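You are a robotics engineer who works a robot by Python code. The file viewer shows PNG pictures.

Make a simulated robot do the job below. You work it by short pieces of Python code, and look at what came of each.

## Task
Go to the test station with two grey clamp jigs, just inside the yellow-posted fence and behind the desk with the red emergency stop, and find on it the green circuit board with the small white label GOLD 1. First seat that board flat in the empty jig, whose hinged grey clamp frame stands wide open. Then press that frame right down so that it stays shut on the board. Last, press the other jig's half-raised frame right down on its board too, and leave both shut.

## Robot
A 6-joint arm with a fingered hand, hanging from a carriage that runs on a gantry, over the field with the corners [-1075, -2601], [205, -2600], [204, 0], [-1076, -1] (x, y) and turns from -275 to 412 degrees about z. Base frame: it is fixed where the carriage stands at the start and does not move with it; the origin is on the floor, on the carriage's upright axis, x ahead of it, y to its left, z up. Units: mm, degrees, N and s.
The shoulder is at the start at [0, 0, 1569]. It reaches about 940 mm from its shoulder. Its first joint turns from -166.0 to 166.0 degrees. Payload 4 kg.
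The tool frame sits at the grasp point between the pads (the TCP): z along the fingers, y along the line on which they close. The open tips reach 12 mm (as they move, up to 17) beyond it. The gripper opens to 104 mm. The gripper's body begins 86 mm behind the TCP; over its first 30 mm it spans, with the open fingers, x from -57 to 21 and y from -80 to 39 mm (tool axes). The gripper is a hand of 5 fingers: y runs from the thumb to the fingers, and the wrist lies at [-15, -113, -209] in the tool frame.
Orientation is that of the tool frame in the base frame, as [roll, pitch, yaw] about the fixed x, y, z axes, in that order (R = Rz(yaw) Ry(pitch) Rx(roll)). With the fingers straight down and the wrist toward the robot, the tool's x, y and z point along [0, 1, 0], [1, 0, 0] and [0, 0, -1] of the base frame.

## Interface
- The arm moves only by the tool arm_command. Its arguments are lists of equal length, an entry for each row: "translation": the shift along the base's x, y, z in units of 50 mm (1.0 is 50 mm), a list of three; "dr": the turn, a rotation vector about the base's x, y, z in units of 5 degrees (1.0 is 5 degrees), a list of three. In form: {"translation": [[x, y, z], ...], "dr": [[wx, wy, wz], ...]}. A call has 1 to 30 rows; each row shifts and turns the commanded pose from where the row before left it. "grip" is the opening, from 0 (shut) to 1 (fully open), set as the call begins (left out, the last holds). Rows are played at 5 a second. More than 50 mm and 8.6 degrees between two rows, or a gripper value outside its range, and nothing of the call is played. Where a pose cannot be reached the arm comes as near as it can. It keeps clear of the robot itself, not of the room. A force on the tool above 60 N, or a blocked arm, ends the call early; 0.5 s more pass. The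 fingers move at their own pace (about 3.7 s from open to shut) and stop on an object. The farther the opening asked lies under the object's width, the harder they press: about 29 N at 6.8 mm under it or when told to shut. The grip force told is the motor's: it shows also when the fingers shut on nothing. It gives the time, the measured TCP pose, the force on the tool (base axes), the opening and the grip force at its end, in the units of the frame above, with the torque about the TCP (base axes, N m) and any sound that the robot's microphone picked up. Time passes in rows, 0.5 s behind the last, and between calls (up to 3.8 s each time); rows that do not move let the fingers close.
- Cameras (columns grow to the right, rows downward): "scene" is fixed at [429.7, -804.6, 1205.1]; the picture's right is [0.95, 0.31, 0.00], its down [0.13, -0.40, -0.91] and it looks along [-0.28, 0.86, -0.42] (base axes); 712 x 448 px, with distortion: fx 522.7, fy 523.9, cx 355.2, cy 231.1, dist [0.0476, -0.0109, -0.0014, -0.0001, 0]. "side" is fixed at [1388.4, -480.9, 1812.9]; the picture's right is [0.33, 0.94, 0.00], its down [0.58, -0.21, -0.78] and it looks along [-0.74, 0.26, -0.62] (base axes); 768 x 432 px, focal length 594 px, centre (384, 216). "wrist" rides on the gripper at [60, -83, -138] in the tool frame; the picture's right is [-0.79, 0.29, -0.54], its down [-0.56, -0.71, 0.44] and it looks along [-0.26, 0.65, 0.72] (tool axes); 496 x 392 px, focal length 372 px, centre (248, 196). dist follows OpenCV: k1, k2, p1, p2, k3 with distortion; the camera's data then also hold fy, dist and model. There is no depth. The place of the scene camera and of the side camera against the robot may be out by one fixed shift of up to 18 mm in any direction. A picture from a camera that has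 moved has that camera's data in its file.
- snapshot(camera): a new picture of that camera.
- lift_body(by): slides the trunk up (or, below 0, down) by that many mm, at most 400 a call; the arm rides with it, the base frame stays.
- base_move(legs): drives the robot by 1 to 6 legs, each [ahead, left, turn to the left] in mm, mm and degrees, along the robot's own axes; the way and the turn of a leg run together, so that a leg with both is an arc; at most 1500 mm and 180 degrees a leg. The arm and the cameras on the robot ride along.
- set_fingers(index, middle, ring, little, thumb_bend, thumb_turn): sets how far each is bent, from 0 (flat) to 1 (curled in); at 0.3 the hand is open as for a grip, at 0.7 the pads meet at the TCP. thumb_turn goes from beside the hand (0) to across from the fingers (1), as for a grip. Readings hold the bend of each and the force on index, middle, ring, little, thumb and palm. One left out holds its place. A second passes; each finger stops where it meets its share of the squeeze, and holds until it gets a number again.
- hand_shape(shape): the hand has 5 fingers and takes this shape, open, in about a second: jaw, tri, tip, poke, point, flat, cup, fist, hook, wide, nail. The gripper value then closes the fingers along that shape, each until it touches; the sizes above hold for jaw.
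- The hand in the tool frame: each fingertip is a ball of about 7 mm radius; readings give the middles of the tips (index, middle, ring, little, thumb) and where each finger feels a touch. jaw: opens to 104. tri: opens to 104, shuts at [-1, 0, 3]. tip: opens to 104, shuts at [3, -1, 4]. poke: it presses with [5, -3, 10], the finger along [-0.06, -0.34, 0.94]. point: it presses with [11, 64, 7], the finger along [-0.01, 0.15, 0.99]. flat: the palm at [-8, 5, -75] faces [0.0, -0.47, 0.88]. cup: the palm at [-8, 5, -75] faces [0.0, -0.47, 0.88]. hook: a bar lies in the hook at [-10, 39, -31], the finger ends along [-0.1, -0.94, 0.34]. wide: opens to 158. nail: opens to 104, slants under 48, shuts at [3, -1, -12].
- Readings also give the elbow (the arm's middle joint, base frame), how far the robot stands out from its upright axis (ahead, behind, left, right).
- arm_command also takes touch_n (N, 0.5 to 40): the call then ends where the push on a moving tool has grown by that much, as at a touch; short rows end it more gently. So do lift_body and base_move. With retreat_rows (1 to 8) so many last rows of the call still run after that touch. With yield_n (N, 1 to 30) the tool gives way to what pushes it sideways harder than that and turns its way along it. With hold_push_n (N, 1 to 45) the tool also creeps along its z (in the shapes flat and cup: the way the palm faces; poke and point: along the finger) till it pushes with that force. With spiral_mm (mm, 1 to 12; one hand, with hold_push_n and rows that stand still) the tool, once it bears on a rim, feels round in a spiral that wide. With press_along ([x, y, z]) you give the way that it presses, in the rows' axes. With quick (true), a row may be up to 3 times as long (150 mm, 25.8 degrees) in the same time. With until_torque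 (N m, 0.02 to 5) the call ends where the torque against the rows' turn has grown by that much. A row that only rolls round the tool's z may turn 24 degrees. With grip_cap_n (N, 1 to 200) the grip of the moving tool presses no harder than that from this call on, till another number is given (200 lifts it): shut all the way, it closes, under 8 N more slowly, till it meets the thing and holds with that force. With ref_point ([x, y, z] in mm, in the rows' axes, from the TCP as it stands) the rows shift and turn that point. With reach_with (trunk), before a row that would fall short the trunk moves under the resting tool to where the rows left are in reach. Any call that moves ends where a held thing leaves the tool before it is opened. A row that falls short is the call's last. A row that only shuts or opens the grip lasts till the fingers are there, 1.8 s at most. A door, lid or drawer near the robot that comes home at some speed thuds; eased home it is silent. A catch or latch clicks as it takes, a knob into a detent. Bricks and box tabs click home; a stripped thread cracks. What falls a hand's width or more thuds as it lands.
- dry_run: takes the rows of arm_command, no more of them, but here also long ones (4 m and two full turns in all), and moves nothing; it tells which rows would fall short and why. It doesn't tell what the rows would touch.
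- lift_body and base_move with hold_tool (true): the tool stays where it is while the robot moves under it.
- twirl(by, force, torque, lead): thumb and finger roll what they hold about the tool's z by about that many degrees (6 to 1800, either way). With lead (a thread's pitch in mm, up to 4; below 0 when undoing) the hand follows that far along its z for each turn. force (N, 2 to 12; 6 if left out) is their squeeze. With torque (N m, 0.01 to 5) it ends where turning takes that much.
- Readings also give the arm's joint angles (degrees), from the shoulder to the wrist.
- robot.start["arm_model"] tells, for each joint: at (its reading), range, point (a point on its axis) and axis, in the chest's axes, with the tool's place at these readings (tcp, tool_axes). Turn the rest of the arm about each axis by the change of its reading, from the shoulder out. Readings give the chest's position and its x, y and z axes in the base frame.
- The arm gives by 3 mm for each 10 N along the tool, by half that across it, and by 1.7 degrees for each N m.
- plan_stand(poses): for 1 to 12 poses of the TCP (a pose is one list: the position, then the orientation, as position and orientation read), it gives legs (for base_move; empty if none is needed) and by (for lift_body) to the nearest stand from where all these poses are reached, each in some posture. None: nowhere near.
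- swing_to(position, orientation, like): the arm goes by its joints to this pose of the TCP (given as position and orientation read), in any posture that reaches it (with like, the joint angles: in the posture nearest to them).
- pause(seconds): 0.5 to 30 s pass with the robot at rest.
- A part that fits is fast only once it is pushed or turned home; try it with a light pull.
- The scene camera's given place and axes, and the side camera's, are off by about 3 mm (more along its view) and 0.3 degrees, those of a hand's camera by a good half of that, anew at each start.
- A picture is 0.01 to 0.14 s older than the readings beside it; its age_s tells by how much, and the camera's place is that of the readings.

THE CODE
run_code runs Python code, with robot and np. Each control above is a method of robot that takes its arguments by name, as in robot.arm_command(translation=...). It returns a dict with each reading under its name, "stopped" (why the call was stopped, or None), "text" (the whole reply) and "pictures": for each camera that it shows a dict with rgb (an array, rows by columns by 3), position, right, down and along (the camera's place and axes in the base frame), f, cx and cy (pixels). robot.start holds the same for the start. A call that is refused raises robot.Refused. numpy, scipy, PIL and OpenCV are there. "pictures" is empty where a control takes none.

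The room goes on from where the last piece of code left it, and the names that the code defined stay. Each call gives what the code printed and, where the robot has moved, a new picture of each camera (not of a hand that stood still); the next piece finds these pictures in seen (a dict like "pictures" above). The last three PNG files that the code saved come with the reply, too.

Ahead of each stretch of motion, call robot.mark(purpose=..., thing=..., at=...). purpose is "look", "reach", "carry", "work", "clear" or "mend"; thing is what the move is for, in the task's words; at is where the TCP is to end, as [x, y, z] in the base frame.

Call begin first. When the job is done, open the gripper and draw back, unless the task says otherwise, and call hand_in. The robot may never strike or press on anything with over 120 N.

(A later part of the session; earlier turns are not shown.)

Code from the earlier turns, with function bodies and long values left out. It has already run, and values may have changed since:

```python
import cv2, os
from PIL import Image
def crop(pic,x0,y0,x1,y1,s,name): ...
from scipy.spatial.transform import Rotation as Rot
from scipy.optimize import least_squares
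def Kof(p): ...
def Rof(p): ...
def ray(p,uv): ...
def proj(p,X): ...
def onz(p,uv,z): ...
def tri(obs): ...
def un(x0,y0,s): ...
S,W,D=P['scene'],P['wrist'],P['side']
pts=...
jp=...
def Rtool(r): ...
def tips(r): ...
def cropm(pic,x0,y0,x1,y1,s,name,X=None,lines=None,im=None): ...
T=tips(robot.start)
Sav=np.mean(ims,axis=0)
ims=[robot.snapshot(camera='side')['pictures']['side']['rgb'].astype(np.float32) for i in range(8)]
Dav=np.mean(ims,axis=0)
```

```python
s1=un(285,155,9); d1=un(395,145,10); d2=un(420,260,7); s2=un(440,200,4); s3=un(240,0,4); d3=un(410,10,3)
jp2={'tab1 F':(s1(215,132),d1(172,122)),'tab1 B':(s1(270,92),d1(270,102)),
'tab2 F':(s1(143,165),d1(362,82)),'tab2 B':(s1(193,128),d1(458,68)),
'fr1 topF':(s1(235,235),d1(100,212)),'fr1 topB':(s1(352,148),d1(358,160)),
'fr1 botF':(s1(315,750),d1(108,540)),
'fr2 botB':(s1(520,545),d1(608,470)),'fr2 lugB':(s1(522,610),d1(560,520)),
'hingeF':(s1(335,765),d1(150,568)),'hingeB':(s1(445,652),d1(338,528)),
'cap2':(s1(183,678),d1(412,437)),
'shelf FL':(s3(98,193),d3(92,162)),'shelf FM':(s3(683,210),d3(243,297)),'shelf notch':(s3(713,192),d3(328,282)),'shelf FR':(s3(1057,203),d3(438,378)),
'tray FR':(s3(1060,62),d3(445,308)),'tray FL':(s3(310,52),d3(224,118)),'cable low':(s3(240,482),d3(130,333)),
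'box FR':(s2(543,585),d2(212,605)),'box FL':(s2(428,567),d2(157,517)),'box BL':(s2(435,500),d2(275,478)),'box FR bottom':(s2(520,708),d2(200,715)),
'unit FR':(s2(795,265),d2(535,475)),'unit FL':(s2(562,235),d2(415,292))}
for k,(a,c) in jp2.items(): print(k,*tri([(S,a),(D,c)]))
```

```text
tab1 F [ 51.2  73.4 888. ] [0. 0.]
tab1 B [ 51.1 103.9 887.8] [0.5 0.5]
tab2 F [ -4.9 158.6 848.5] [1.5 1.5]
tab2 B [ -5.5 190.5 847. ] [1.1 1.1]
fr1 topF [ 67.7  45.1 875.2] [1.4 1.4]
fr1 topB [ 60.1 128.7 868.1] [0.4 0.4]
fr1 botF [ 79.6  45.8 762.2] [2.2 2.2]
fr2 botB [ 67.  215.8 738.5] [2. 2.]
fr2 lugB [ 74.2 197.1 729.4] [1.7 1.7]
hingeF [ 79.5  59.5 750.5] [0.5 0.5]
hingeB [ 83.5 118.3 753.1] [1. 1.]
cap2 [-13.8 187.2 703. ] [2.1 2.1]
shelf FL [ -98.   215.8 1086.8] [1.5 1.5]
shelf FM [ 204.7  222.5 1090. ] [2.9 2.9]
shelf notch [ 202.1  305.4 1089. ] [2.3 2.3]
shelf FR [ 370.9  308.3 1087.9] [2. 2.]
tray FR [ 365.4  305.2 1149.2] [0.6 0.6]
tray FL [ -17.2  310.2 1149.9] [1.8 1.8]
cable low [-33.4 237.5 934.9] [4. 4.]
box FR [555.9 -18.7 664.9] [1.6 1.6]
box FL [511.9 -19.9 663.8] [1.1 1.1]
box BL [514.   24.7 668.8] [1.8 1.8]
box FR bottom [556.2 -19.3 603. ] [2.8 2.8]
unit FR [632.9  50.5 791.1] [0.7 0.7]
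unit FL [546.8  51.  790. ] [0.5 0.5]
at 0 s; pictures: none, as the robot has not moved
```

```python
AM=robot.start['arm_model']
q0=np.array(AM['at']); JR=np.array(AM['range']); JP=np.array(AM['point']); JA=np.array(AM['axis'])
def fk(q):
    R=np.eye(3);t=np.zeros(3);pts=[]
    for i in range(7):
        pts.append(R@JP[i]+t)
        if i==2: continue
        Ri=Rot.from_rotvec(JA[i]/np.linalg.norm(JA[i])*np.radians(q[i]-q0[i])).as_matrix()
        t=t+R@(JP[i]-Ri@JP[i]);R=R@Ri
    return R@np.array(AM['tcp'])+t,R@np.array(AM['tool_axes']).T,np.array(pts)
idx=[0,1,3,4,5,6]
def ik(p,R,chest,head,qi):
    H=Rot.from_euler('z',head,degrees=True).as_matrix()
    pc=H.T@(np.array(p)-chest);Rc=H.T@R
    def f(x):
        q=np.zeros(7);q[idx]=x;a,b,_=fk(q)
        return np.r_[a-pc,200*Rot.from_matrix(b@Rc.T).as_rotvec()]
    s=least_squares(f,np.clip(np.array(qi)[idx],JR[idx,0]+.1,JR[idx,1]-.1),bounds=(JR[idx,0],JR[idx,1]))
    q=np.zeros(7);q[idx]=s.x
    return q,np.linalg.norm(s.fun),fk(q)[2]@H.T+chest,np.linalg.svd(s.jac)[1][-1]
R0=np.array([[0,1,0],[1,0,0],[0,0,-1.]]).T
def Rr(ax,a): return Rot.from_euler(ax,a,degrees=True).as_matrix()
Rpick=Rr('x',12)@R0
Rplace=Rr('z',90)@Rpick
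Rpress=Rr('x',15)@Rr('z',90)@R0
print(Rpick.T,Rplace.T)
poses=[([488,-80,614],Rpick),([450,-70,780],Rpick),([280,0,800],Rr('z',45)@Rpick),([104,66,740],Rplace),([110,66,900],Rplace),([30,83,880],Rr('y',-10)@Rpress),([205,83,760],Rpress),([5,168,850],Rpress),([-70,168,735],Rpress)]
for chest in [(0,0,1569),(0,0,1450),(0,-200,1450),(0,-300,1400),(50,-350,1400),(0,-400,1350),(100,-300,1569)]:
    print('chest',chest);q=q0
    for p,R in poses:
        q,e,pts_,sv=ik(p,R,np.array(chest,float),0,q); print('  ',p,q[idx],round(e,1),round(sv,2),'elbow',pts_[3],'j4',pts_[4])
```

```text
[[ 0.   1.   0.2]
 [ 1.   0.   0. ]
 [ 0.   0.2 -1. ]] [[-1.   0.   0.2]
 [ 0.   1.   0. ]
 [-0.2  0.  -1. ]]
chest (0, 0, 1569)
   [488, -80, 614] [15.5 21.8 12.3 -8.   1.1 -6.9] 141.5 0.0 elbow [ 168.2  -46.7 1234.1] j4 [ 271.3  -75.4 1009.4]
   [450, -70, 780] [ 26.2  17.6  30.2 -25.5 -15.4  -8.1] 0.0 0.64 elbow [ 134.   -65.9 1222.1] j4 [ 274.8 -135.3 1029. ]
   [280, 0, 800] [ 41.4   1.8  53.4 -60.9 -45.6 -33.5] 0.0 1.24 elbow [  36.9  -32.5 1194.5] j4 [ 172.3 -151.9 1023.3]
   [104, 66, 740] [ 37.9  -5.9  45.5 -52.9 -62.1 -81. ] 0.0 1.16 elbow [  -0.8    0.7 1191.3] j4 [100.1 -78.1 977.9]
   [110, 66, 900] [ 29.6 -23.8  95.9 -84.  -68.1 -33.4] 58.9 0.68 elbow [-101.8   58.  1209.9] j4 [  91.5  -52.1 1098.5]
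   [30, 83, 880] [ 116.4  -35.2   95.3  -35.8 -115.  -171.2] 3.2 0.3 elbow [  82.6  166.4 1240.1] j4 [  -3.9   -7.8 1084.9]
   [205, 83, 760] [ 36.   17.3   4.7 -56.6 -40.8 -94.2] 5.4 0.0 elbow [ 119.4  -86.6 1221.3] j4 [ 165.5 -120.2  979.1]
   [5, 168, 850] [  93.5  -41.7   90.4  -14.6 -100.9 -167.8] 0.0 0.59 elbow [  13.6  221.7 1263.5] j4 [   3.8   62.2 1072.7]
   [-70, 168, 735] [  80.1  -25.4   52.3    0.7  -78.4 -172. ] 34.4 0.46 elbow [ -21.9  125.3 1213.4] j4 [ -8.5  48.6 977. ]
chest (0, 0, 1450)
   [488, -80, 614] [ 20.3  26.1  12.3 -16.   -3.7  -9. ] 44.4 0.0 elbow [ 186.4  -69.  1128.8] j4 [ 301.9 -111.8  912.6]
   [450, -70, 780] [ 28.2   3.6  75.5 -36.  -42.9   9.1] 0.0 1.38 elbow [  53.6  -28.7 1077.2] j4 [ 260.1 -139.4  993.6]
   [280, 0, 800] [ 41.2  -5.6  86.9 -84.  -53.1   0.2] 18.8 1.32 elbow [   0.4   -0.3 1072.3] j4 [ 179.  -156.6  997.6]
   [104, 66, 740] [ 36.5 -18.2  81.6 -84.  -69.6 -42.4] 36.4 0.87 elbow [ -65.9   48.9 1081.3] j4 [ 97.1 -71.9 937.3]
   [110, 66, 900] [ 15.5 -36.7 128.4 -84.  -67.7 -13.8] 106.2 0.25 elbow [-187.6   52.  1126.3] j4 [  50.4  -14.  1096.1]
   [30, 83, 880] [ 15.6 -45.  129.6 -84.  -60.3 -27.3] 109.1 0.02 elbow [-230.5   64.3 1157.7] j4 [   2.    -0.6 1097.3]
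   [205, 83, 760] [ 31.3  -7.4  70.6 -84.  -50.  -44.1] 48.9 1.48 elbow [  -9.3    5.7 1072.4] j4 [163.7 -99.6 928. ]
   [5, 168, 850] [  9.3 -41.9 117.8 -84.  -48.9 -21.2] 51.5 0.07 elbow [-220.4   36.  1145.4] j4 [   5.9   -1.  1048.8]
   [-70, 168, 735] [-46.2 -43.6  89.4 -33.1  -2.5 -28.9] 0.0 0.62 elbow [-160.6 -167.5 1151.9] j4 [-56.7 -59.2 953.4]
chest (0, -200, 1450)
   [488, -80, 614] [-10.   25.2  12.3  -1.7   0.9  15. ] 34.8 0.0 elbow [ 191.  -166.1 1125.9] j4 [ 309.2 -145.3  907.9]
   [450, -70, 780] [-11.3  -1.   81.2  -3.5 -41.6  18.5] 0.0 1.22 elbow [  30.6 -193.9 1073.6] j4 [ 262.1 -147.9  994.8]
   [280, 0, 800] [ -4.5 -12.3  95.4 -49.5 -47.1  11. ] 0.0 1.08 elbow [ -43.5 -203.4 1074.8] j4 [ 195.4 -184.6 1007.7]
   [104, 66, 740] [-25.8 -12.4  82.4 -58.7 -44.1  -8.5] 0.0 1.28 elbow [ -39.6 -219.1 1074.9] j4 [ 156.9 -124.2  955.4]
   [110, 66, 900] [-25.9 -15.8 117.2 -84.  -53.5  29.6] 26.6 0.8 elbow [ -59.6 -228.9 1078.1] j4 [ 164.1 -120.4 1089.9]
   [30, 83, 880] [-84.  -37.2 120.5   1.6 -30.6 -12.4] 0.0 0.3 elbow [ -20.8 -396.3 1128. ] j4 [   4.5 -157.7 1061.9]
   [205, 83, 760] [-12.2  -6.7  74.8 -63.5 -30.6 -25. ] 0.0 1.38 elbow [  -6.2 -201.3 1072.3] j4 [ 203.2 -155.9  945.8]
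   [5, 168, 850] [-81.3 -23.2 108.   -8.1 -32.8  -0.9] 0.0 0.74 elbow [ -17.2 -312.3 1089.8] j4 [  19.3  -73.6 1029.8]
   [-70, 168, 735] [-111.4  -15.5   80.4   17.2  -14.3    9.2] 0.0 0.9 elbow [  23.3 -259.8 1077.8] j4 [-51.9 -67.1 939.4]
chest (0, -300, 1400)
   [488, -80, 614] [-24.4  29.2  12.3   5.6  -3.1  26.2] 9.0 0.0 elbow [ 196.6 -210.7 1090.1] j4 [ 319.4 -155.   881. ]
   [450, -70, 780] [-29.9   2.9  85.8  14.1 -50.1  20. ] 0.0 1.06 elbow [  49.  -271.7 1026.5] j4 [ 261.4 -149.5  983.3]
   [280, 0, 800] [-28.1  -8.  101.1 -34.6 -53.9  22.2] 0.0 0.87 elbow [ -13.5 -307.1 1022.6] j4 [ 205.1 -190.7  998.1]
   [104, 66, 740] [-45.5  -4.4  85.9 -51.8 -46.6   8.7] 0.0 1.27 elbow [   5.8 -294.  1022.4] j4 [ 172.5 -124.6  948.7]
   [110, 66, 900] [-42.8  -1.9 114.5 -84.  -56.7  49.3] 22.4 0.78 elbow [  18.3 -283.  1023.1] j4 [ 195.5 -119.  1083.1]
   [30, 83, 880] [-88.9 -22.  121.3   7.6 -46.6 -14.2] 0.0 0.57 elbow [  -2.2 -405.7 1037.4] j4 [   2.9 -157.  1040.2]
   [205, 83, 760] [-33.7  -2.6  82.2 -50.5 -31.8 -10.1] 0.0 1.42 elbow [  17.  -288.6 1022.8] j4 [ 212.8 -158.   941.7]
   [5, 168, 850] [-84.8  -8.9 105.5  -5.8 -44.6   0.8] 0.0 0.88 elbow [  -2.  -321.  1022.9] j4 [  20.8  -73.4 1013.8]
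   [-70, 168, 735] [-103.1   -5.    81.    11.3  -24.3    3.4] 0.0 1.25 elbow [  -1.1 -295.3 1022.3] j4 [-53.1 -71.6 926.3]
chest (50, -350, 1400)
   [488, -80, 614] [-35.6  24.8  18.9  12.5  -6.7  34. ] 0.0 0.28 elbow [ 205.7 -238.3 1074.5] j4 [ 321.8 -155.1  870.7]
   [450, -70, 780] [-43.4   1.3  87.6  27.4 -50.4  20.2] 0.0 1.05 elbow [  83.3 -318.4 1025.1] j4 [ 261.5 -149.8  982.9]
   [280, 0, 800] [-46.2  -9.6 102.4 -15.2 -54.1  20.6] 0.0 0.81 elbow [  32.2 -368.5 1023.2] j4 [ 203.6 -189.9  997.8]
   [104, 66, 740] [-61.   -2.6  84.4 -38.3 -45.2  11.3] 0.0 1.25 elbow [  59.8 -332.2 1022.8] j4 [ 175.1 -124.   950.4]
   [110, 66, 900] [-55.    4.4 110.1 -84.  -61.1  59.6] 3.0 0.73 elbow [  87.9 -295.8 1028.1] j4 [ 225.5  -99.8 1095.8]
   [30, 83, 880] [-105.1  -12.9  114.6   27.4  -48.   -19.4] 0.0 0.73 elbow [  62.2 -395.6 1025.3] j4 [  -2.3 -155.7 1038.6]
   [205, 83, 760] [-49.3  -3.1  83.2 -36.5 -30.3  -7.4] 0.0 1.34 elbow [  61.2 -336.9 1022.7] j4 [ 214.9 -158.   943.5]
   [5, 168, 850] [-96.4  -1.2  97.7   7.1 -44.5  -1. ] 0.0 0.99 elbow [  46.6 -320.5 1023.5] j4 [  19.   -73.4 1014. ]
   [-70, 168, 735] [-110.1    4.9   69.8   17.2  -23.5    5.7] 0.0 1.46 elbow [  26.1 -284.8 1028.7] j4 [-51.9 -71.3 927.5]
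chest (0, -400, 1350)
   [488, -80, 614] [-37.2  34.9  12.2  13.6 -10.2  34.4] 1.0 0.0 elbow [ 195.5 -251.4 1063. ] j4 [ 318.6 -158.   868. ]
   [450, -70, 780] [-44.5  12.3  82.9  32.7 -55.8  14.9] 0.0 0.99 elbow [  83.1 -318.1  990.8] j4 [ 260.3 -144.   975.6]
   [280, 0, 800] [-44.8   1.5  99.9 -21.2 -62.2  26. ] 0.0 0.68 elbow [  33.6 -366.7  975.3] j4 [ 210.1 -191.7  987.1]
   [104, 66, 740] [-56.7   7.5  81.9 -48.2 -51.   18.7] 0.0 1.26 elbow [  47.2 -328.1  982.2] j4 [ 182.3 -123.   942.1]
   [110, 66, 900] [-53.6  13.9 104.8 -84.  -60.6  60.7] 21.7 0.83 elbow [  75.2 -297.8  994.3] j4 [ 213.9 -109.6 1079.5]
   [30, 83, 880] [-90.3  -5.  116.   12.1 -58.  -18. ] 0.0 0.57 elbow [  -0.1 -395.3  972.3] j4 [  -1.2 -152.2 1025.4]
   [205, 83, 760] [-47.8   6.7  81.3 -41.2 -36.5  -1.7] 0.0 1.42 elbow [  54.4 -340.   981.1] j4 [ 218.6 -158.9  934.8]
   [5, 168, 850] [-86.2   6.7  97.2  -4.8 -51.9   1.5] 0.0 0.88 elbow [   5.3 -318.8  981.1] j4 [  21.6  -71.6 1004. ]
   [-70, 168, 735] [-99.4   8.3  74.9   8.7 -31.3   1.3] 0.0 1.42 elbow [ -15.  -309.9  983.5] j4 [-54.1 -73.4 916.9]
chest (100, -300, 1569)
   [488, -80, 614] [-30.8  18.2  12.3   7.6   3.7  32.1] 113.6 0.0 elbow [ 231.4 -221.7 1223.7] j4 [ 311.1 -174.4  992.7]
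   [450, -70, 780] [-40.2   1.6  53.9  16.1 -18.8  34. ] 0.0 1.35 elbow [ 136.8 -268.8 1194.4] j4 [ 275.3 -151.7 1024.1]
   [280, 0, 800] [-49.1 -11.2  71.8  -7.6 -22.4  13.5] 0.0 1.06 elbow [  76.3 -327.3 1193. ] j4 [ 204.6 -179.2 1039.6]
   [104, 66, 740] [-69.8   4.1  40.  -21.7 -10.3  -5.7] 0.0 0.92 elbow [ 122.1 -239.9 1196.8] j4 [ 171.9 -104.8  993.8]
   [110, 66, 900] [-65.4 -12.   91.8 -33.4 -43.2  10.5] 0.0 1.09 elbow [  82.6 -337.9 1193.6] j4 [ 180.6 -123.7 1113.1]
   [30, 83, 880] [-121.6  -13.1   83.2   32.7  -21.1    0.8] 0.0 1.08 elbow [ 125.5 -341.6 1194.5] j4 [  11.2 -155.5 1075.2]
   [205, 83, 760] [-52.7   5.8  33.9 -28.7   5.1 -27.9] 0.0 0.63 elbow [ 145.5 -240.2 1198.8] j4 [ 223.3 -138.3  985.5]
   [5, 168, 850] [-108.4    0.2   64.7   14.8  -13.9    7.9] 0.0 1.33 elbow [  87.7 -263.2 1193.3] j4 [  22.6  -67.  1054.8]
   [-70, 168, 735] [-118.1   22.2   12.6   18.    10.3   22.5] 41.4 0.0 elbow [  16.7 -144.1 1235.2] j4 [ -34.9  -47.2 1011.9]
at 0 s; pictures: none, as the robot has not moved
```

```python
for k,(a,c) in {'estop':((196,330),(264,210)),'desk BR':((272,310),(309,217)),'desk BL':((33,264),(278,144)),'desk FR':((164,443),(222,241))}.items(): print(k,*tri([(S,a),(D,c)]))
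for chest in [(130,-280,1420),(150,-280,1420),(150,-250,1430),(180,-280,1420),(150,-300,1400)]:
    print('chest',chest);q=q0
    for p,R in poses:
        q,e,pts_,sv=ik(p,R,np.array(chest,float),0,q); print('  ',p,q[idx],round(e,1),round(sv,2),'elbow',pts_[3],'j4',pts_[4])
```

```text
estop [  85.4 -366.9  830.1] [1.7 1.7]
desk BR [ 126.4 -255.1  801.1] [6.6 6.6]
desk BL [-288.3 -256.4  799.7] [1.9 1.9]
desk FR [ 125.1 -491.3  787.4] [1.7 1.7]
chest (130, -280, 1420)
   [488, -80, 614] [-33.2   2.4  49.   11.3 -13.9  30.8] 0.0 1.3 elbow [ 174.7 -250.7 1046.1] j4 [ 316.  -158.2  863.3]
   [450, -70, 780] [-44.  -14.5  99.5  25.9 -46.9  23. ] 0.0 0.89 elbow [  88.4 -320.  1046.7] j4 [ 262.5 -152.3  987.7]
   [280, 0, 800] [-51.9 -25.2 110.8  -7.8 -47.   18.5] 0.0 0.64 elbow [  52.1 -379.3 1064. ] j4 [ 201.6 -188.7 1007.5]
   [104, 66, 740] [-74.  -16.1  93.3 -25.2 -40.1  10.8] 0.0 1.0 elbow [ 111.2 -345.4 1048.5] j4 [ 175.1 -122.9  957.3]
   [110, 66, 900] [-62.8 -13.  122.4 -67.6 -62.8  48.9] 0.0 0.47 elbow [ 107.9 -322.8 1045.4] j4 [ 219.7 -105.4 1091.7]
   [30, 83, 880] [-137.3  -15.8  114.3   61.   -41.8  -21.9] 0.0 0.91 elbow [ 178.9 -325.2 1048.2] j4 [  -4.  -156.4 1047.2]
   [205, 83, 760] [-55.6 -17.7  92.6 -29.5 -25.2  -9.3] 0.0 0.97 elbow [  85.7 -344.5 1050.5] j4 [ 214.6 -156.7  950.4]
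   [5, 168, 850] [-118.5   -7.7  100.9   29.8  -40.8   -2. ] 0.0 1.0 elbow [ 136.2 -291.6 1042.5] j4 [  18.2  -73.8 1018.9]
   [-70, 168, 735] [-130.4    2.7   67.9   33.5  -22.4   13.4] 0.0 1.42 elbow [  94.2 -237.9 1046.4] j4 [-48.1 -70.5 929.4]
chest (150, -280, 1420)
   [488, -80, 614] [-36.1  -0.4  52.3  13.2 -14.7  32.5] 0.0 1.24 elbow [ 178.  -259.5 1043.9] j4 [ 315.7 -159.1  862.5]
   [450, -70, 780] [-48.4 -16.6 101.1  29.7 -46.7  23.8] 0.0 0.86 elbow [ 102.5 -333.4 1049.1] j4 [ 262.8 -153.   988.1]
   [280, 0, 800] [-60.  -26.9 111.8  -0.4 -46.3  19.4] 0.0 0.6 elbow [  81.7 -398.4 1067.9] j4 [ 202.5 -189.  1008.5]
   [104, 66, 740] [-80.4 -16.6  93.8 -20.  -39.5  12.5] 0.0 0.97 elbow [ 138.  -350.8 1049.2] j4 [ 176.6 -122.5  957.9]
   [110, 66, 900] [-69.1 -15.  123.3 -57.8 -64.1  44.5] 0.0 0.41 elbow [ 128.1 -337.2 1047.3] j4 [ 215.8 -108.  1088.5]
   [30, 83, 880] [-141.4  -13.4  112.5   65.8  -41.6  -23.1] 0.0 0.98 elbow [ 189.4 -311.5 1045.7] j4 [  -5.  -156.2 1047.7]
   [205, 83, 760] [-62.  -19.1  93.8 -23.9 -24.3  -7.8] 0.0 0.9 elbow [ 108.9 -357.3 1052.6] j4 [ 215.7 -156.5  951.6]
   [5, 168, 850] [-122.6   -6.1   99.5   34.1  -40.8   -2.4] 0.0 1.04 elbow [ 151.5 -282.4 1042.3] j4 [  17.9  -73.8 1019. ]
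   [-70, 168, 735] [-133.3    4.9   65.1   35.8  -22.5   14.7] 0.0 1.42 elbow [ 102.3 -229.4 1048.7] j4 [-47.4 -70.5 929.4]
chest (150, -250, 1430)
   [488, -80, 614] [-29.2  -1.4  51.1   8.7 -11.7  28.5] 0.0 1.17 elbow [ 174.8 -236.1 1053.4] j4 [ 317.3 -156.6  865.6]
   [450, -70, 780] [-40.6 -19.4 101.4  21.7 -44.   24.2] 0.0 0.83 elbow [  82.1 -308.1 1063. ] j4 [ 263.2 -153.1  991.6]
   [280, 0, 800] [-50.6 -30.3 111.8  -8.4 -43.   17.5] 0.0 0.54 elbow [  50.3 -371.4 1086.5] j4 [ 201.2 -187.7 1013. ]
   [104, 66, 740] [-78.8 -20.4  94.6 -20.4 -36.8  10.7] 0.0 0.88 elbow [ 131.4 -344.  1064.7] j4 [ 175.3 -121.9  961.5]
   [110, 66, 900] [-66.5 -20.7 125.2 -54.9 -61.4  38.6] 0.0 0.43 elbow [ 111.  -339.9 1065.2] j4 [ 209.5 -112.8 1090.3]
   [30, 83, 880] [-148.6  -16.4  113.    71.2  -39.7  -20.5] 0.0 1.01 elbow [ 209.8 -286.5 1058.8] j4 [  -2.5 -156.9 1049.8]
   [205, 83, 760] [-55.7 -22.2  93.8 -28.6 -22.2 -11.1] 0.0 0.8 elbow [  89.6 -338.6 1067.8] j4 [ 214.3 -155.6  954.4]
   [5, 168, 850] [-126.6   -9.9  101.2   37.2  -39.    -1. ] 0.0 1.02 elbow [ 166.3 -272.  1053.3] j4 [  19.1  -73.9 1021.3]
   [-70, 168, 735] [-137.5    2.1   66.2   38.8  -22.1   17.1] 0.0 1.38 elbow [ 112.  -215.3 1055.8] j4 [-46.4 -70.1 930.2]
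chest (180, -280, 1420)
   [488, -80, 614] [-41.4  -4.2  56.3  16.5 -15.8  35.7] 0.0 1.14 elbow [ 187.2 -273.6 1042.4] j4 [ 315.5 -160.6  861.6]
   [450, -70, 780] [-56.4 -19.4 103.1  36.4 -46.4  25.5] 0.0 0.82 elbow [ 130.3 -354.7 1053.1] j4 [ 263.3 -154.6  988.5]
   [280, 0, 800] [-74.9 -28.7 112.8  12.9 -45.6  21.6] 0.0 0.56 elbow [ 141.4 -422.4 1072.3] j4 [ 204.4 -190.  1009.4]
   [104, 66, 740] [-90.4 -16.9  94.1 -12.  -38.9  15.2] 0.0 0.95 elbow [ 180.4 -353.5 1049.5] j4 [ 179.  -121.9  958.5]
   [110, 66, 900] [-80.7 -17.5 124.  -39.2 -65.6  36.2] 0.0 0.35 elbow [ 167.5 -356.  1050.2] j4 [ 207.5 -112.7 1084.3]
   [30, 83, 880] [-146.3   -9.5  109.4   71.6  -41.1  -24.5] 0.0 1.1 elbow [ 200.9 -294.  1043.1] j4 [  -6.1 -155.9 1048.5]
   [205, 83, 760] [-73.2 -20.7  95.1 -14.3 -23.   -4.8] 0.0 0.83 elbow [ 151.7 -373.4 1055.1] j4 [ 217.4 -156.2  953. ]
   [5, 168, 850] [-128.2   -3.5   96.8   39.9  -40.6   -2.7] 0.0 1.11 elbow [ 170.8 -268.5 1042.6] j4 [  17.6  -73.8 1019.3]
   [-70, 168, 735] [-137.2    8.6   60.2   38.7  -22.3   16.7] 0.0 1.38 elbow [ 111.8 -216.9 1053.9] j4 [-46.5 -70.2 929.8]
chest (150, -300, 1400)
   [488, -80, 614] [-40.3  -1.4  58.1  16.2 -20.   33.7] 0.0 1.3 elbow [ 171.6 -281.6 1023.4] j4 [ 312.6 -162.1  856.8]
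   [450, -70, 780] [-53.3 -14.6 103.2  36.8 -50.2  20.8] 0.0 0.83 elbow [ 115.1 -346.7 1026.8] j4 [ 261.6 -150.4  983.1]
   [280, 0, 800] [-64.7 -24.7 114.1   4.2 -50.7  19.5] 0.0 0.59 elbow [  97.2 -411.2 1042.9] j4 [ 202.4 -189.4 1002.5]
   [104, 66, 740] [-80.9 -14.6  95.9 -20.9 -43.4  14.5] 0.0 0.97 elbow [ 140.7 -357.6 1026.8] j4 [ 178.3 -123.1  952.6]
   [110, 66, 900] [-69.   -8.9 123.4 -70.2 -66.8  58.1] 0.0 0.37 elbow [ 142.3 -319.8 1022.9] j4 [ 228.2  -96.3 1090.6]
   [30, 83, 880] [-137.7  -10.5  114.1   65.7  -44.1  -28.3] 0.0 0.94 elbow [ 173.3 -321.3 1023.6] j4 [ -10.1 -154.4 1045.2]
   [205, 83, 760] [-64.9 -17.5  96.5 -22.2 -27.9  -5.2] 0.0 0.95 elbow [ 117.3 -369.8 1030.2] j4 [ 216.7 -157.6  946.5]
   [5, 168, 850] [-120.7   -3.4  100.4   33.9  -43.9   -4.9] 0.0 1.01 elbow [ 142.4 -287.2 1022.6] j4 [  15.4  -73.4 1014.9]
   [-70, 168, 735] [-131.     6.    67.8   34.8  -25.2   11.6] 0.0 1.47 elbow [  99.7 -242.1 1030.2] j4 [-48.3 -71.5 925.6]
at 0 s; pictures: none, as the robot has not moved
```

```python
robot.mark(purpose='reach',thing='green circuit board GOLD 1',at=[488,-80,612])
r=robot.base_move(legs=[[110,-270,0]],hold_tool=True);print(r['stopped'],r['position'],r['chest position'],r['robot x, y, heading'])
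r=robot.hand_shape(shape='tip');print(r['fingertips'])
r=robot.lift_body(by=-140);print(r['text'])
```

```text
None [483.8, -155.1, 1034.6] [110.1, -268.1, 1568.5] [109.4, -262.7, 0.2]
[[11.1, 58.2, 2.2], [-10.0, -3.9, -44.9], [-26.5, -6.5, -51.8], [-41.2, -10.5, -57.9], [0.0, -59.4, 1.6]]
t: 9.5
position: [486.0, -156.5, 895.0]
orientation: [-179.9, -0.1, 90.0]
contact_force: [0.0, 0.3, 0.6]
wrist_torque: [0.02, 0.0, -0.01]
grip_width: 104.3
grip_force: 0.0
shape: tip
bend: [0.3, 0.93, 0.95, 0.96, 0.3, 0.98]
finger forces: [0.0, 0.1, 0.0, 0.0, 0.0, 0.0]
fingertips: [[11.1, 58.2, 2.2], [-9.5, -3.4, -46.3], [-26.4, -7.9, -54.7], [-41.8, -10.2, -61.7], [0.1, -59.7, 1.9]]
joint angles: [-33.7, -8.6, 0.0, 116.2, 54.7, -65.8, -24.2]
elbow: [95.3, -279.8, 1050.0]
trunk travel left (down, up): [-380.0, 218.0]
robot x, y, heading: [109.4, -262.7, 0.2]
stands out: [441.0, 98.0, 190.0, 98.0]
chest position: [110.7, -268.4, 1429.1]
chest axes: [[1.0, 0.0, 0.0], [0.0, 1.0, 0.0], [0.0, 0.0, 1.0]]
at 9 s; pictures: scene, wrist, side
```

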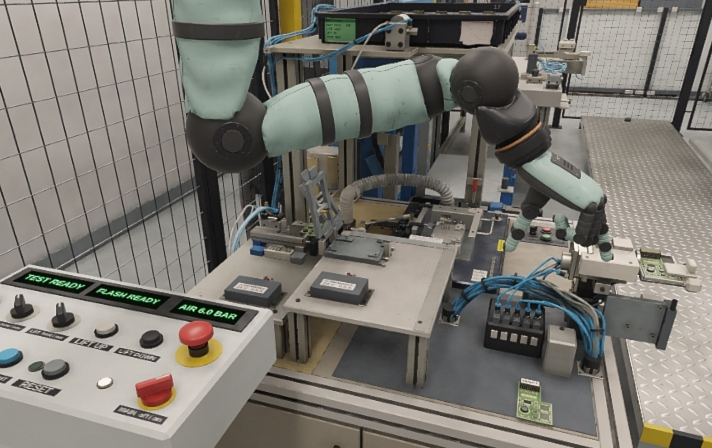

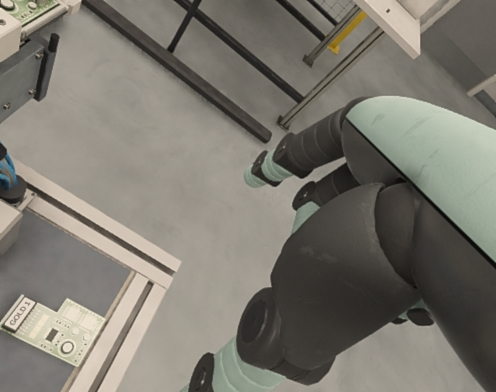

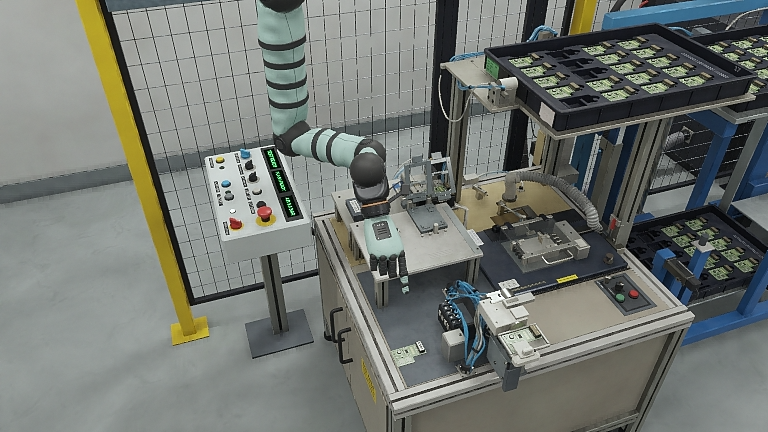

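```python
P1=dict(seen); r1=r
cropm(P1['wrist'],0,280,120,380,9,'a.png')
cropm(P1['scene'],490,160,630,275,8,'b.png',tips(r1))
cropm(P1['side'],360,240,425,305,14,'c.png',tips(r1))
print({a:b for a,b in P1['wrist'].items() if a!='rgb'})
```

```text
{'position': array([ 402. ,  -95.8, 1035.9]), 'right': array([ 0.3, -0.8,  0.5]), 'down': array([-0.7, -0.6, -0.4]), 'along': array([ 0.6, -0.3, -0.7]), 'f': 371.5, 'cx': 248.0, 'cy': 196.0, 'age_s': 0.108}
at 9 s; pictures: a.png, b.png, c.png
```

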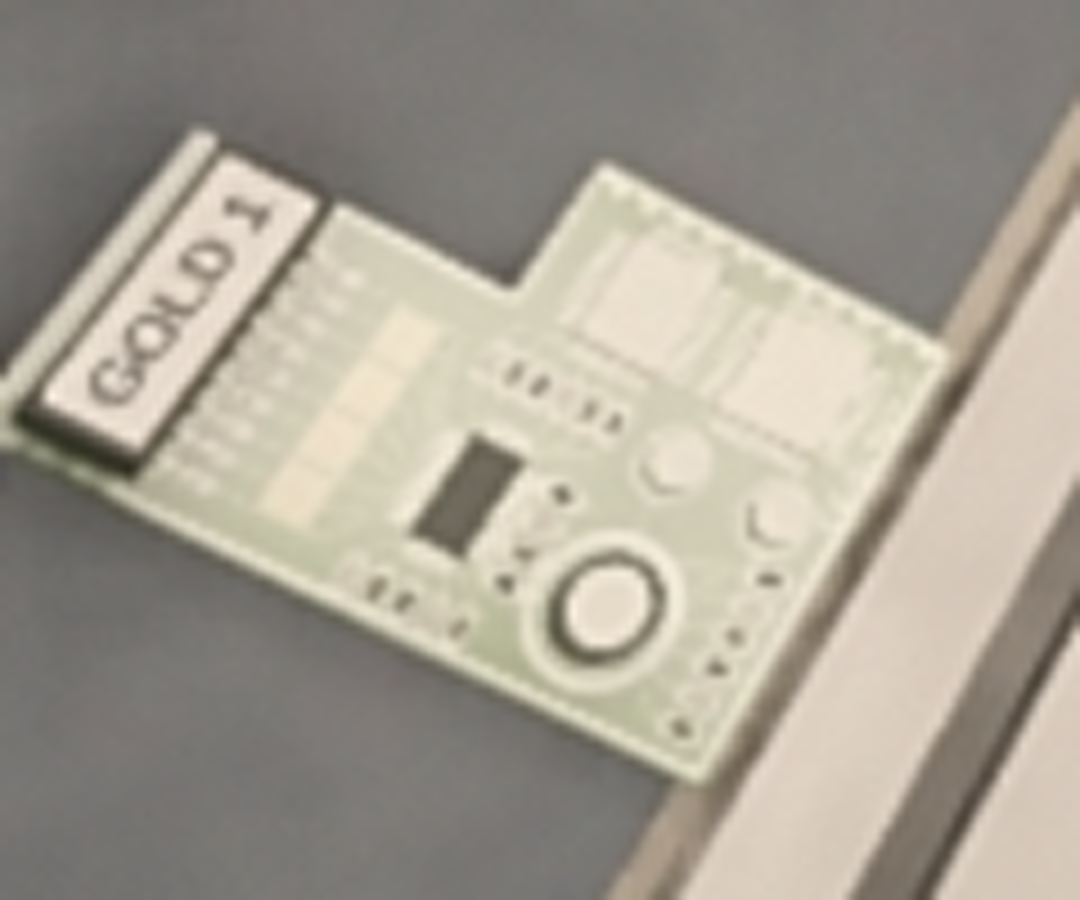

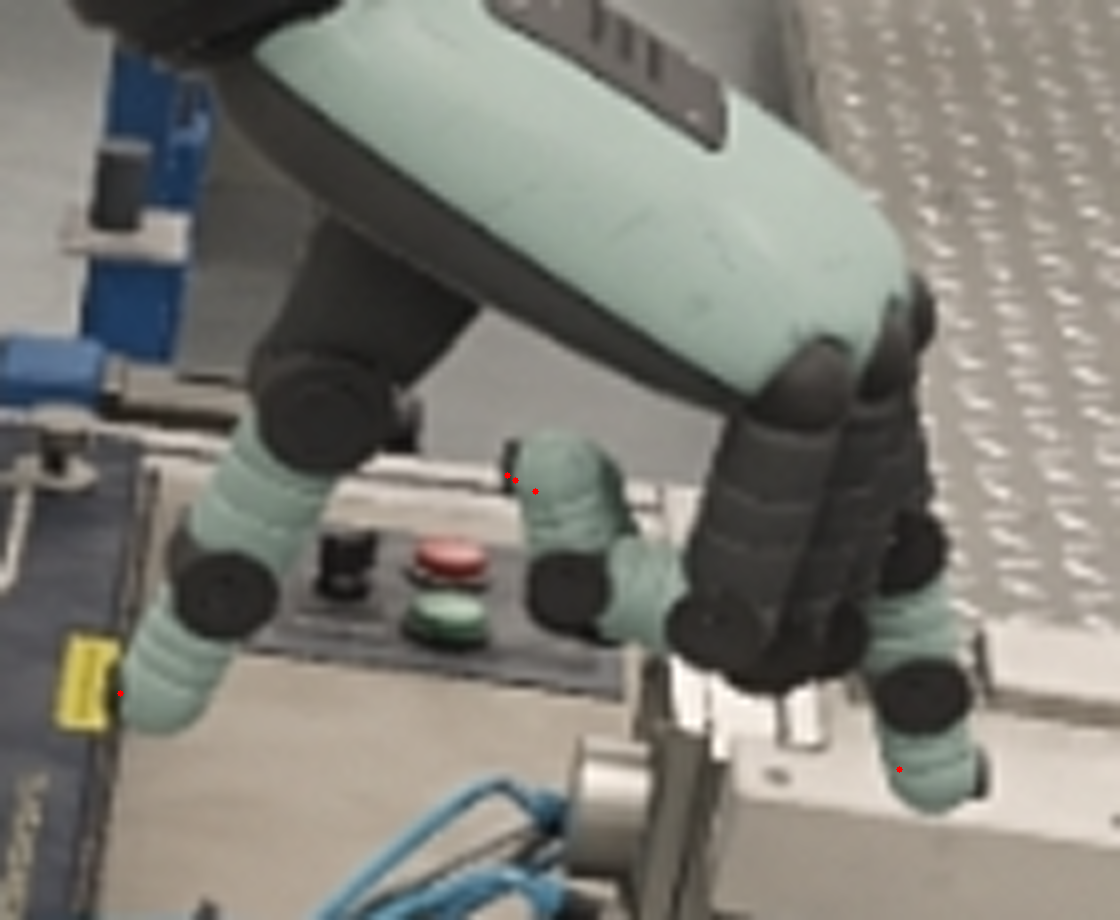

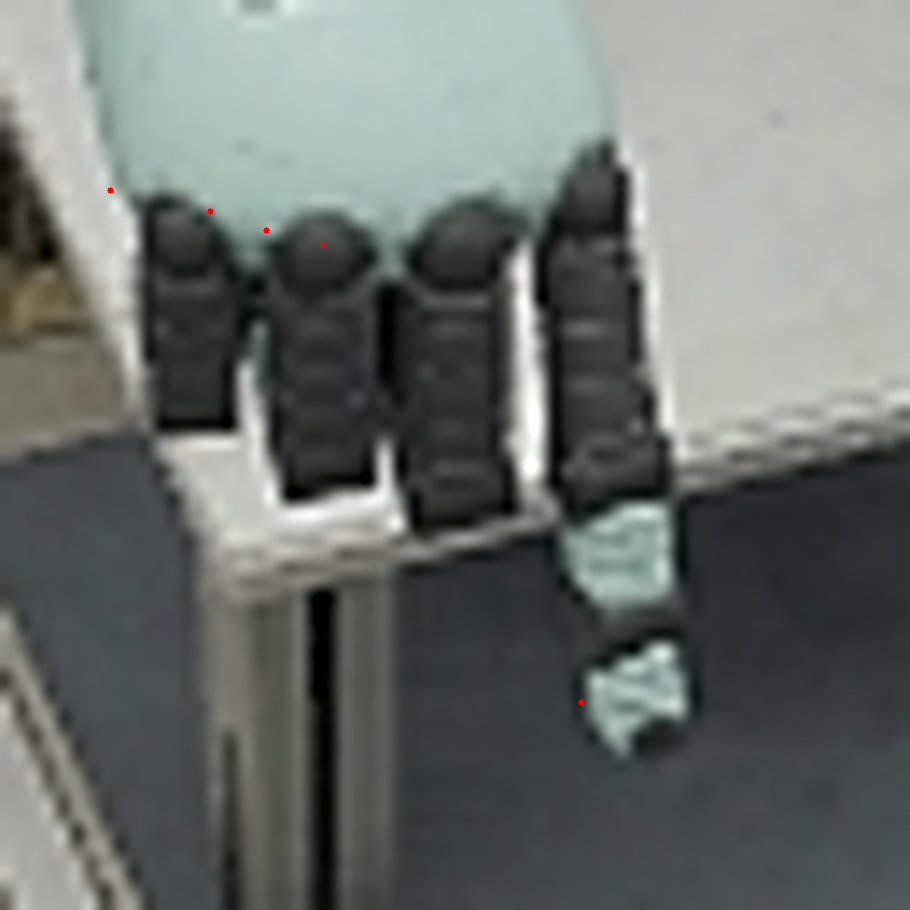

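```python
OBS=[]  # (camera kind, picture, point name or fixed xyz, uv, sigma)
for k,(a,b,c) in pts.items():
    OBS+= [('S',S,k,a,.6),('W',W,k,b,.5),('D',D,k,c,.6)]
for k,(a,c) in list(jp.items())+list(jp2.items()):
    if k in ('screwFR','screwFL','post top','tab1 F','tab1 B','tab2 F','tab2 B','hingeF','hingeB','shelf FL','shelf FR','unit FR','unit FL','jig FL','jig FR','jig BR','plate BR','fr1 topF','fr1 topB','fr2 botB','fr2 lugB','cap2'):
        OBS+=[('S',S,k,a,1.),('D',D,k,c,1.)]
w1=un(0,280,9);W1=P1['wrist']
for k,uv in {'frontL':(700,786),'frontR':(951,351),'tabR':(603,159),'notch':(514,289),'backR':(198,124),'labFR':(322,200),'labFL':(138,453),'labBR':(229,150),'labBL':(42,402)}.items():
    OBS.append(('W',W1,k,w1(*uv),.4))
T0=tips(robot.start);T1=tips(r1)
OBS+=[('S',S,T0[4],un(500,90,6)(140,326),.6),('S',S,T1[4],un(490,160,8)(163,694),.5),('S',S,T1[0],un(490,160,8)(934,772),.5),
('D',D,T1[0],un(360,240,14)(640,712),.7),('D',D,T0[0],un(355,200,12)(612,503),.8),('D',D,T0[1],un(355,200,12)(495,545),.8),('D',D,T0[2],un(355,200,12)(380,550),.8)]
def corr(kind,p,x):
    q=dict(p);R=Rof(p)
    o={'S':3,'D':9,'W':15}[kind]
    q['position']=np.array(p['position'])+R.T@x[o:o+3]+(x[:3] if kind!='W' else 0)
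    R2=Rot.from_rotvec(np.radians(x[o+3:o+6])).as_matrix()@R
    q['right'],q['down'],q['along']=R2
    return q
def bundle(verbose=True):
    names=sorted({o[2] for o in OBS if isinstance(o[2],str)})
    names=[n for n in names if sum(1 for o in OBS if isinstance(o[2],str) and o[2]==n)>1]
    X0=np.array([tri([(o[1],o[3]) for o in OBS if isinstance(o[2],str) and o[2]==n])[0] for n in names])
    obs=[o for o in OBS if not isinstance(o[2],str) or o[2] in names]
    groups={}
    for o in obs: groups.setdefault(id(o[1]),[]).append(o)
    wid=[g for g in groups if groups[g][0][0]=='W']
    sig=np.r_[[10]*3,2,2,4,[.25]*3,2,2,4,[.25]*3,1.2,1.2,2.2,[.15]*3,([.3]*3+[.05]*3)*len(wid)]
    n0=len(sig)
    def f(x):
        X=x[n0:].reshape(-1,3);res=[x[:n0]/sig]
        for gi,g in groups.items():
            xx=x[:21].copy()
            if gi in wid: j=21+6*wid.index(gi);xx[15:21]+=x[j:j+6]
            c=corr(g[0][0],g[0][1],xx)
            Q=np.array([X[names.index(o[2])] if isinstance(o[2],str) else o[2] for o in g])
            res.append(((proj(c,Q)-np.array([o[3] for o in g]))/np.array([o[4] for o in g])[:,None]).ravel())
        return np.concatenate(res)
    s=least_squares(f,np.r_[np.zeros(n0),X0.ravel()],loss='soft_l1')
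    sd_=np.sqrt(np.diag(np.linalg.inv(s.jac.T@s.jac)))
    X=s.x[n0:].reshape(-1,3)
    if verbose:
        print('cal',np.round(s.x[:21],2).tolist(),'rms',np.sqrt(np.mean(s.fun**2)))
        for n,a,b in zip(names,X,sd_[n0:].reshape(-1,3)): print(n,a,b)
    return s.x[:21],dict(zip(names,X))
CAL,PT=bundle()
```

```text
cal [-7.26, -6.36, 3.04, -0.69, 0.63, 0.16, 0.04, -0.09, 0.15, 0.29, -0.39, -3.04, 0.13, 0.03, -0.12, -0.34, 0.75, -0.85, 0.06, 0.01, 0.05] rms 0.35140200834552154
backR [505.6 -67.2 605.8] [1.1 1.4 2.2]
cap2 [-18.5 179.8 703.6] [5.3 5.9 5. ]
fr1 topB [ 54.1 121.8 869.1] [4.1 5.  3.4]
fr1 topF [ 61.   38.3 877.2] [4.  4.6 3.4]
fr2 botB [ 62.  208.6 739.3] [4.6 5.6 4.5]
fr2 lugB [ 69.1 189.8 730.3] [4.4 5.5 4.4]
frontL [ 469.8 -151.3  606.1] [1.1 1.2 2.1]
frontR [ 521.8 -151.1  605.7] [1.1 1.3 2. ]
hingeB [ 78.2 111.  754.2] [4.1 5.  4. ]
hingeF [ 74.1  52.2 751.9] [4.  4.7 4. ]
jig BR [184.8 126.9 730.8] [3.5 4.7 4.2]
jig FL [ 82.8  40.3 731.5] [3.9 4.7 4.1]
jig FR [192.7  41.6 731.7] [3.1 4.2 3.7]
labBR [501.9 -71.9 617.2] [1.1 1.4 2.1]
labFL [472.8 -83.  616.3] [1.1 1.4 2.2]
labFR [502.  -82.7 616.3] [1.1 1.4 2.2]
notch [ 505.7 -105.1  605.1] [1.1 1.3 2.1]
plate BR [323.9 170.9 721.6] [2.7 4.4 3.8]
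post top [198.8  81.8 750.4] [3.1 4.4 3.6]
screwFL [  96.  -120.1  722.1] [3.5 4.  3.9]
screwFR [ 306.8 -120.3  723.3] [2.  3.2 3.1]
shelf FL [-104.9  210.  1086.9] [5.6 5.9 3. ]
shelf FR [ 364.6  302.5 1089.1] [2.7 4.5 2.5]
tab1 B [ 45.1  97.  888.8] [4.1 4.9 3.3]
tab1 F [ 45.   66.5 889.2] [4.1 4.8 3.2]
tab2 B [-11.2 183.6 847.7] [4.9 5.6 3.8]
tab2 F [-10.5 151.6 849.1] [4.8 5.5 3.8]
tabR [ 521.9 -105.2  606.5] [1.1 1.3 2.2]
unit FL [541.2  44.1 792.2] [1.7 3.1 2.6]
unit FR [627.4  43.6 793.4] [1.6 2.9 2.5]
at 9 s; pictures: none, as the robot has not moved
```

```python
from scipy.spatial.transform import Slerp
from scipy.interpolate import CubicSpline, PchipInterpolator
def rows_from(ps,Rs):
    tr=[((b-a)/50).tolist() for a,b in zip(ps[:-1],ps[1:])]
    dr=[(np.degrees(Rot.from_matrix(b@a.T).as_rotvec())/5).tolist() for a,b in zip(Rs[:-1],Rs[1:])]
    return tr,dr
def brief(r):
    print('stopped',r['stopped'],'| t',r['t'],'pos',r['position'],'ori',r['orientation'],'F',r['contact_force'],'w',r['grip_width'],'gf',r['grip_force'],'ff',r['finger forces'])
def line(p,R,n,r0=None):
    r0=r0 or r
    p0=np.array(r0['position']);Ra=Rtool(r0)
    if R is None: R=Ra
    u=np.linspace(0,1,n+1);s=0.35*u+0.65*(1-np.cos(np.pi*u))/2
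    sl=Slerp([0,1],Rot.from_matrix([Ra,R]))
    return [p0+(np.array(p)-p0)*a for a in s],sl(np.clip(s,0,1)).as_matrix()
def play(ps,Rs,**k):
    global r
    tr,dr=rows_from(ps,Rs)
    r=robot.arm_command(translation=tr,dr=dr,**k);brief(r);return r
Rpick=Rr('x',15)@Rr('z',-9.5)@R0
pc_tool=np.array([3.8,-0.5,8])
pre=np.array([487.4,-78.5,655])-Rpick@pc_tool
ps,Rs=line(pre,Rpick,11)
tr,dr=rows_from(ps,Rs);print(robot.dry_run(translation=tr,dr=dr)['text'])
play(ps,Rs,grip=0.44);print(r['fingertips'],r['joint angles'])
```

```text
every row is in reach
fingertips at the last pose, as now bent (base frame): [[544.0, -82.0, 658.0], [480.0, -105.0, 704.0], [474.0, -122.0, 708.0], [468.0, -138.0, 711.0], [426.0, -74.0, 661.0]]
stopped None | t 12.1 pos [485.6, -83.5, 659.8] ori [-177.6, -15.0, 80.1] F [-0.1, 0.0, 0.4] w 44.8 gf 0.1 ff [0.1, 0.0, 0.0, 0.0, 0.0, 0.0]
[[7.7, 29.8, 3.7], [-9.9, -3.6, -46.4], [-26.4, -7.9, -54.7], [-42.0, -9.9, -61.0], [-0.5, -30.9, 3.4]] [-30.8, -1.5, 0.0, 62.4, 13.3, -24.8, 35.8]
at 12 s; pictures: scene, wrist, side
```

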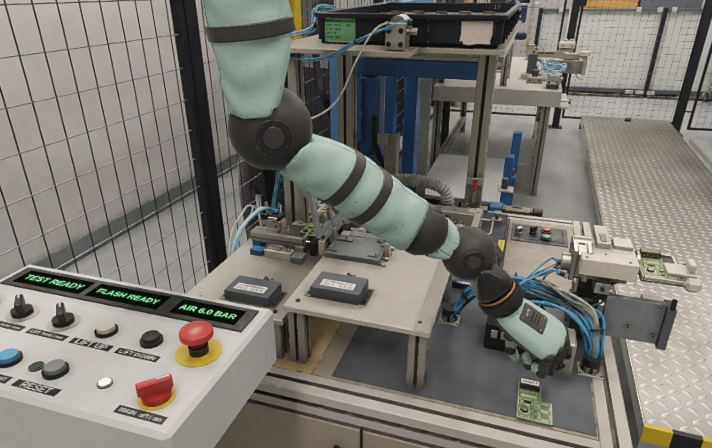

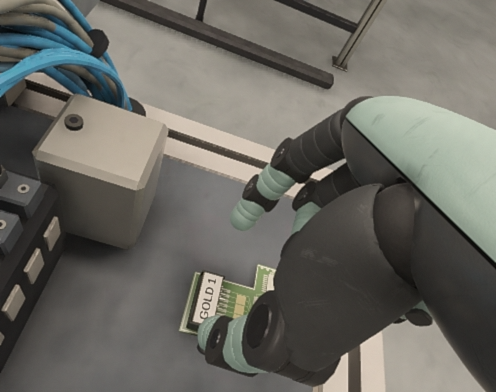

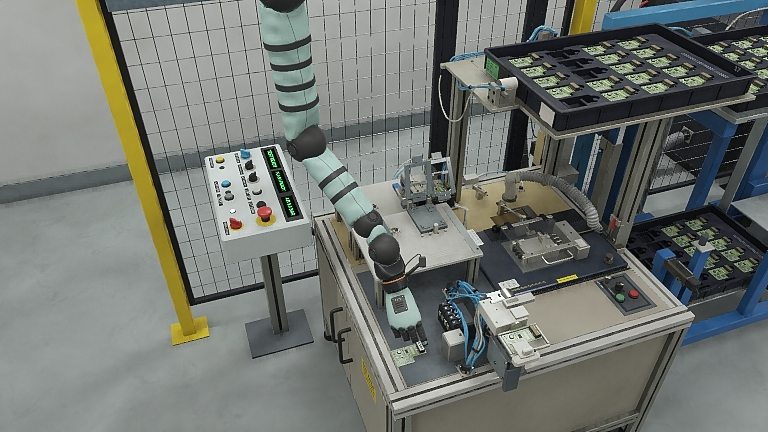

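```python
def snap(cam):
    return robot.snapshot(camera=cam)
rr=snap('wrist');W2=rr['pictures']['wrist'];print(rr.keys());print(rr.get('position'),rr.get('fingertips'),W2['position'],seen['wrist']['position'])
r2=r;P2=dict(seen)
c=corr('W',W2,CAL)
cropm(c,165,195,300,350,7,'a.png',np.vstack([tips(r2)[[0,4]]]+[PT[k] for k in ['backR','labBR','labFL','labFR','notch','tabR']]))
cropm(c,170,255,290,345,10,'b.png')
cropm(c,20,85,180,255,6,'c.png')
```

```text
dict_keys(['stopped', 'text', 'taken', 'pictures'])
None None [412.4 -49.  814.4] [412.4 -49.  814.4]
at 12 s; pictures: a.png, b.png, c.png
```

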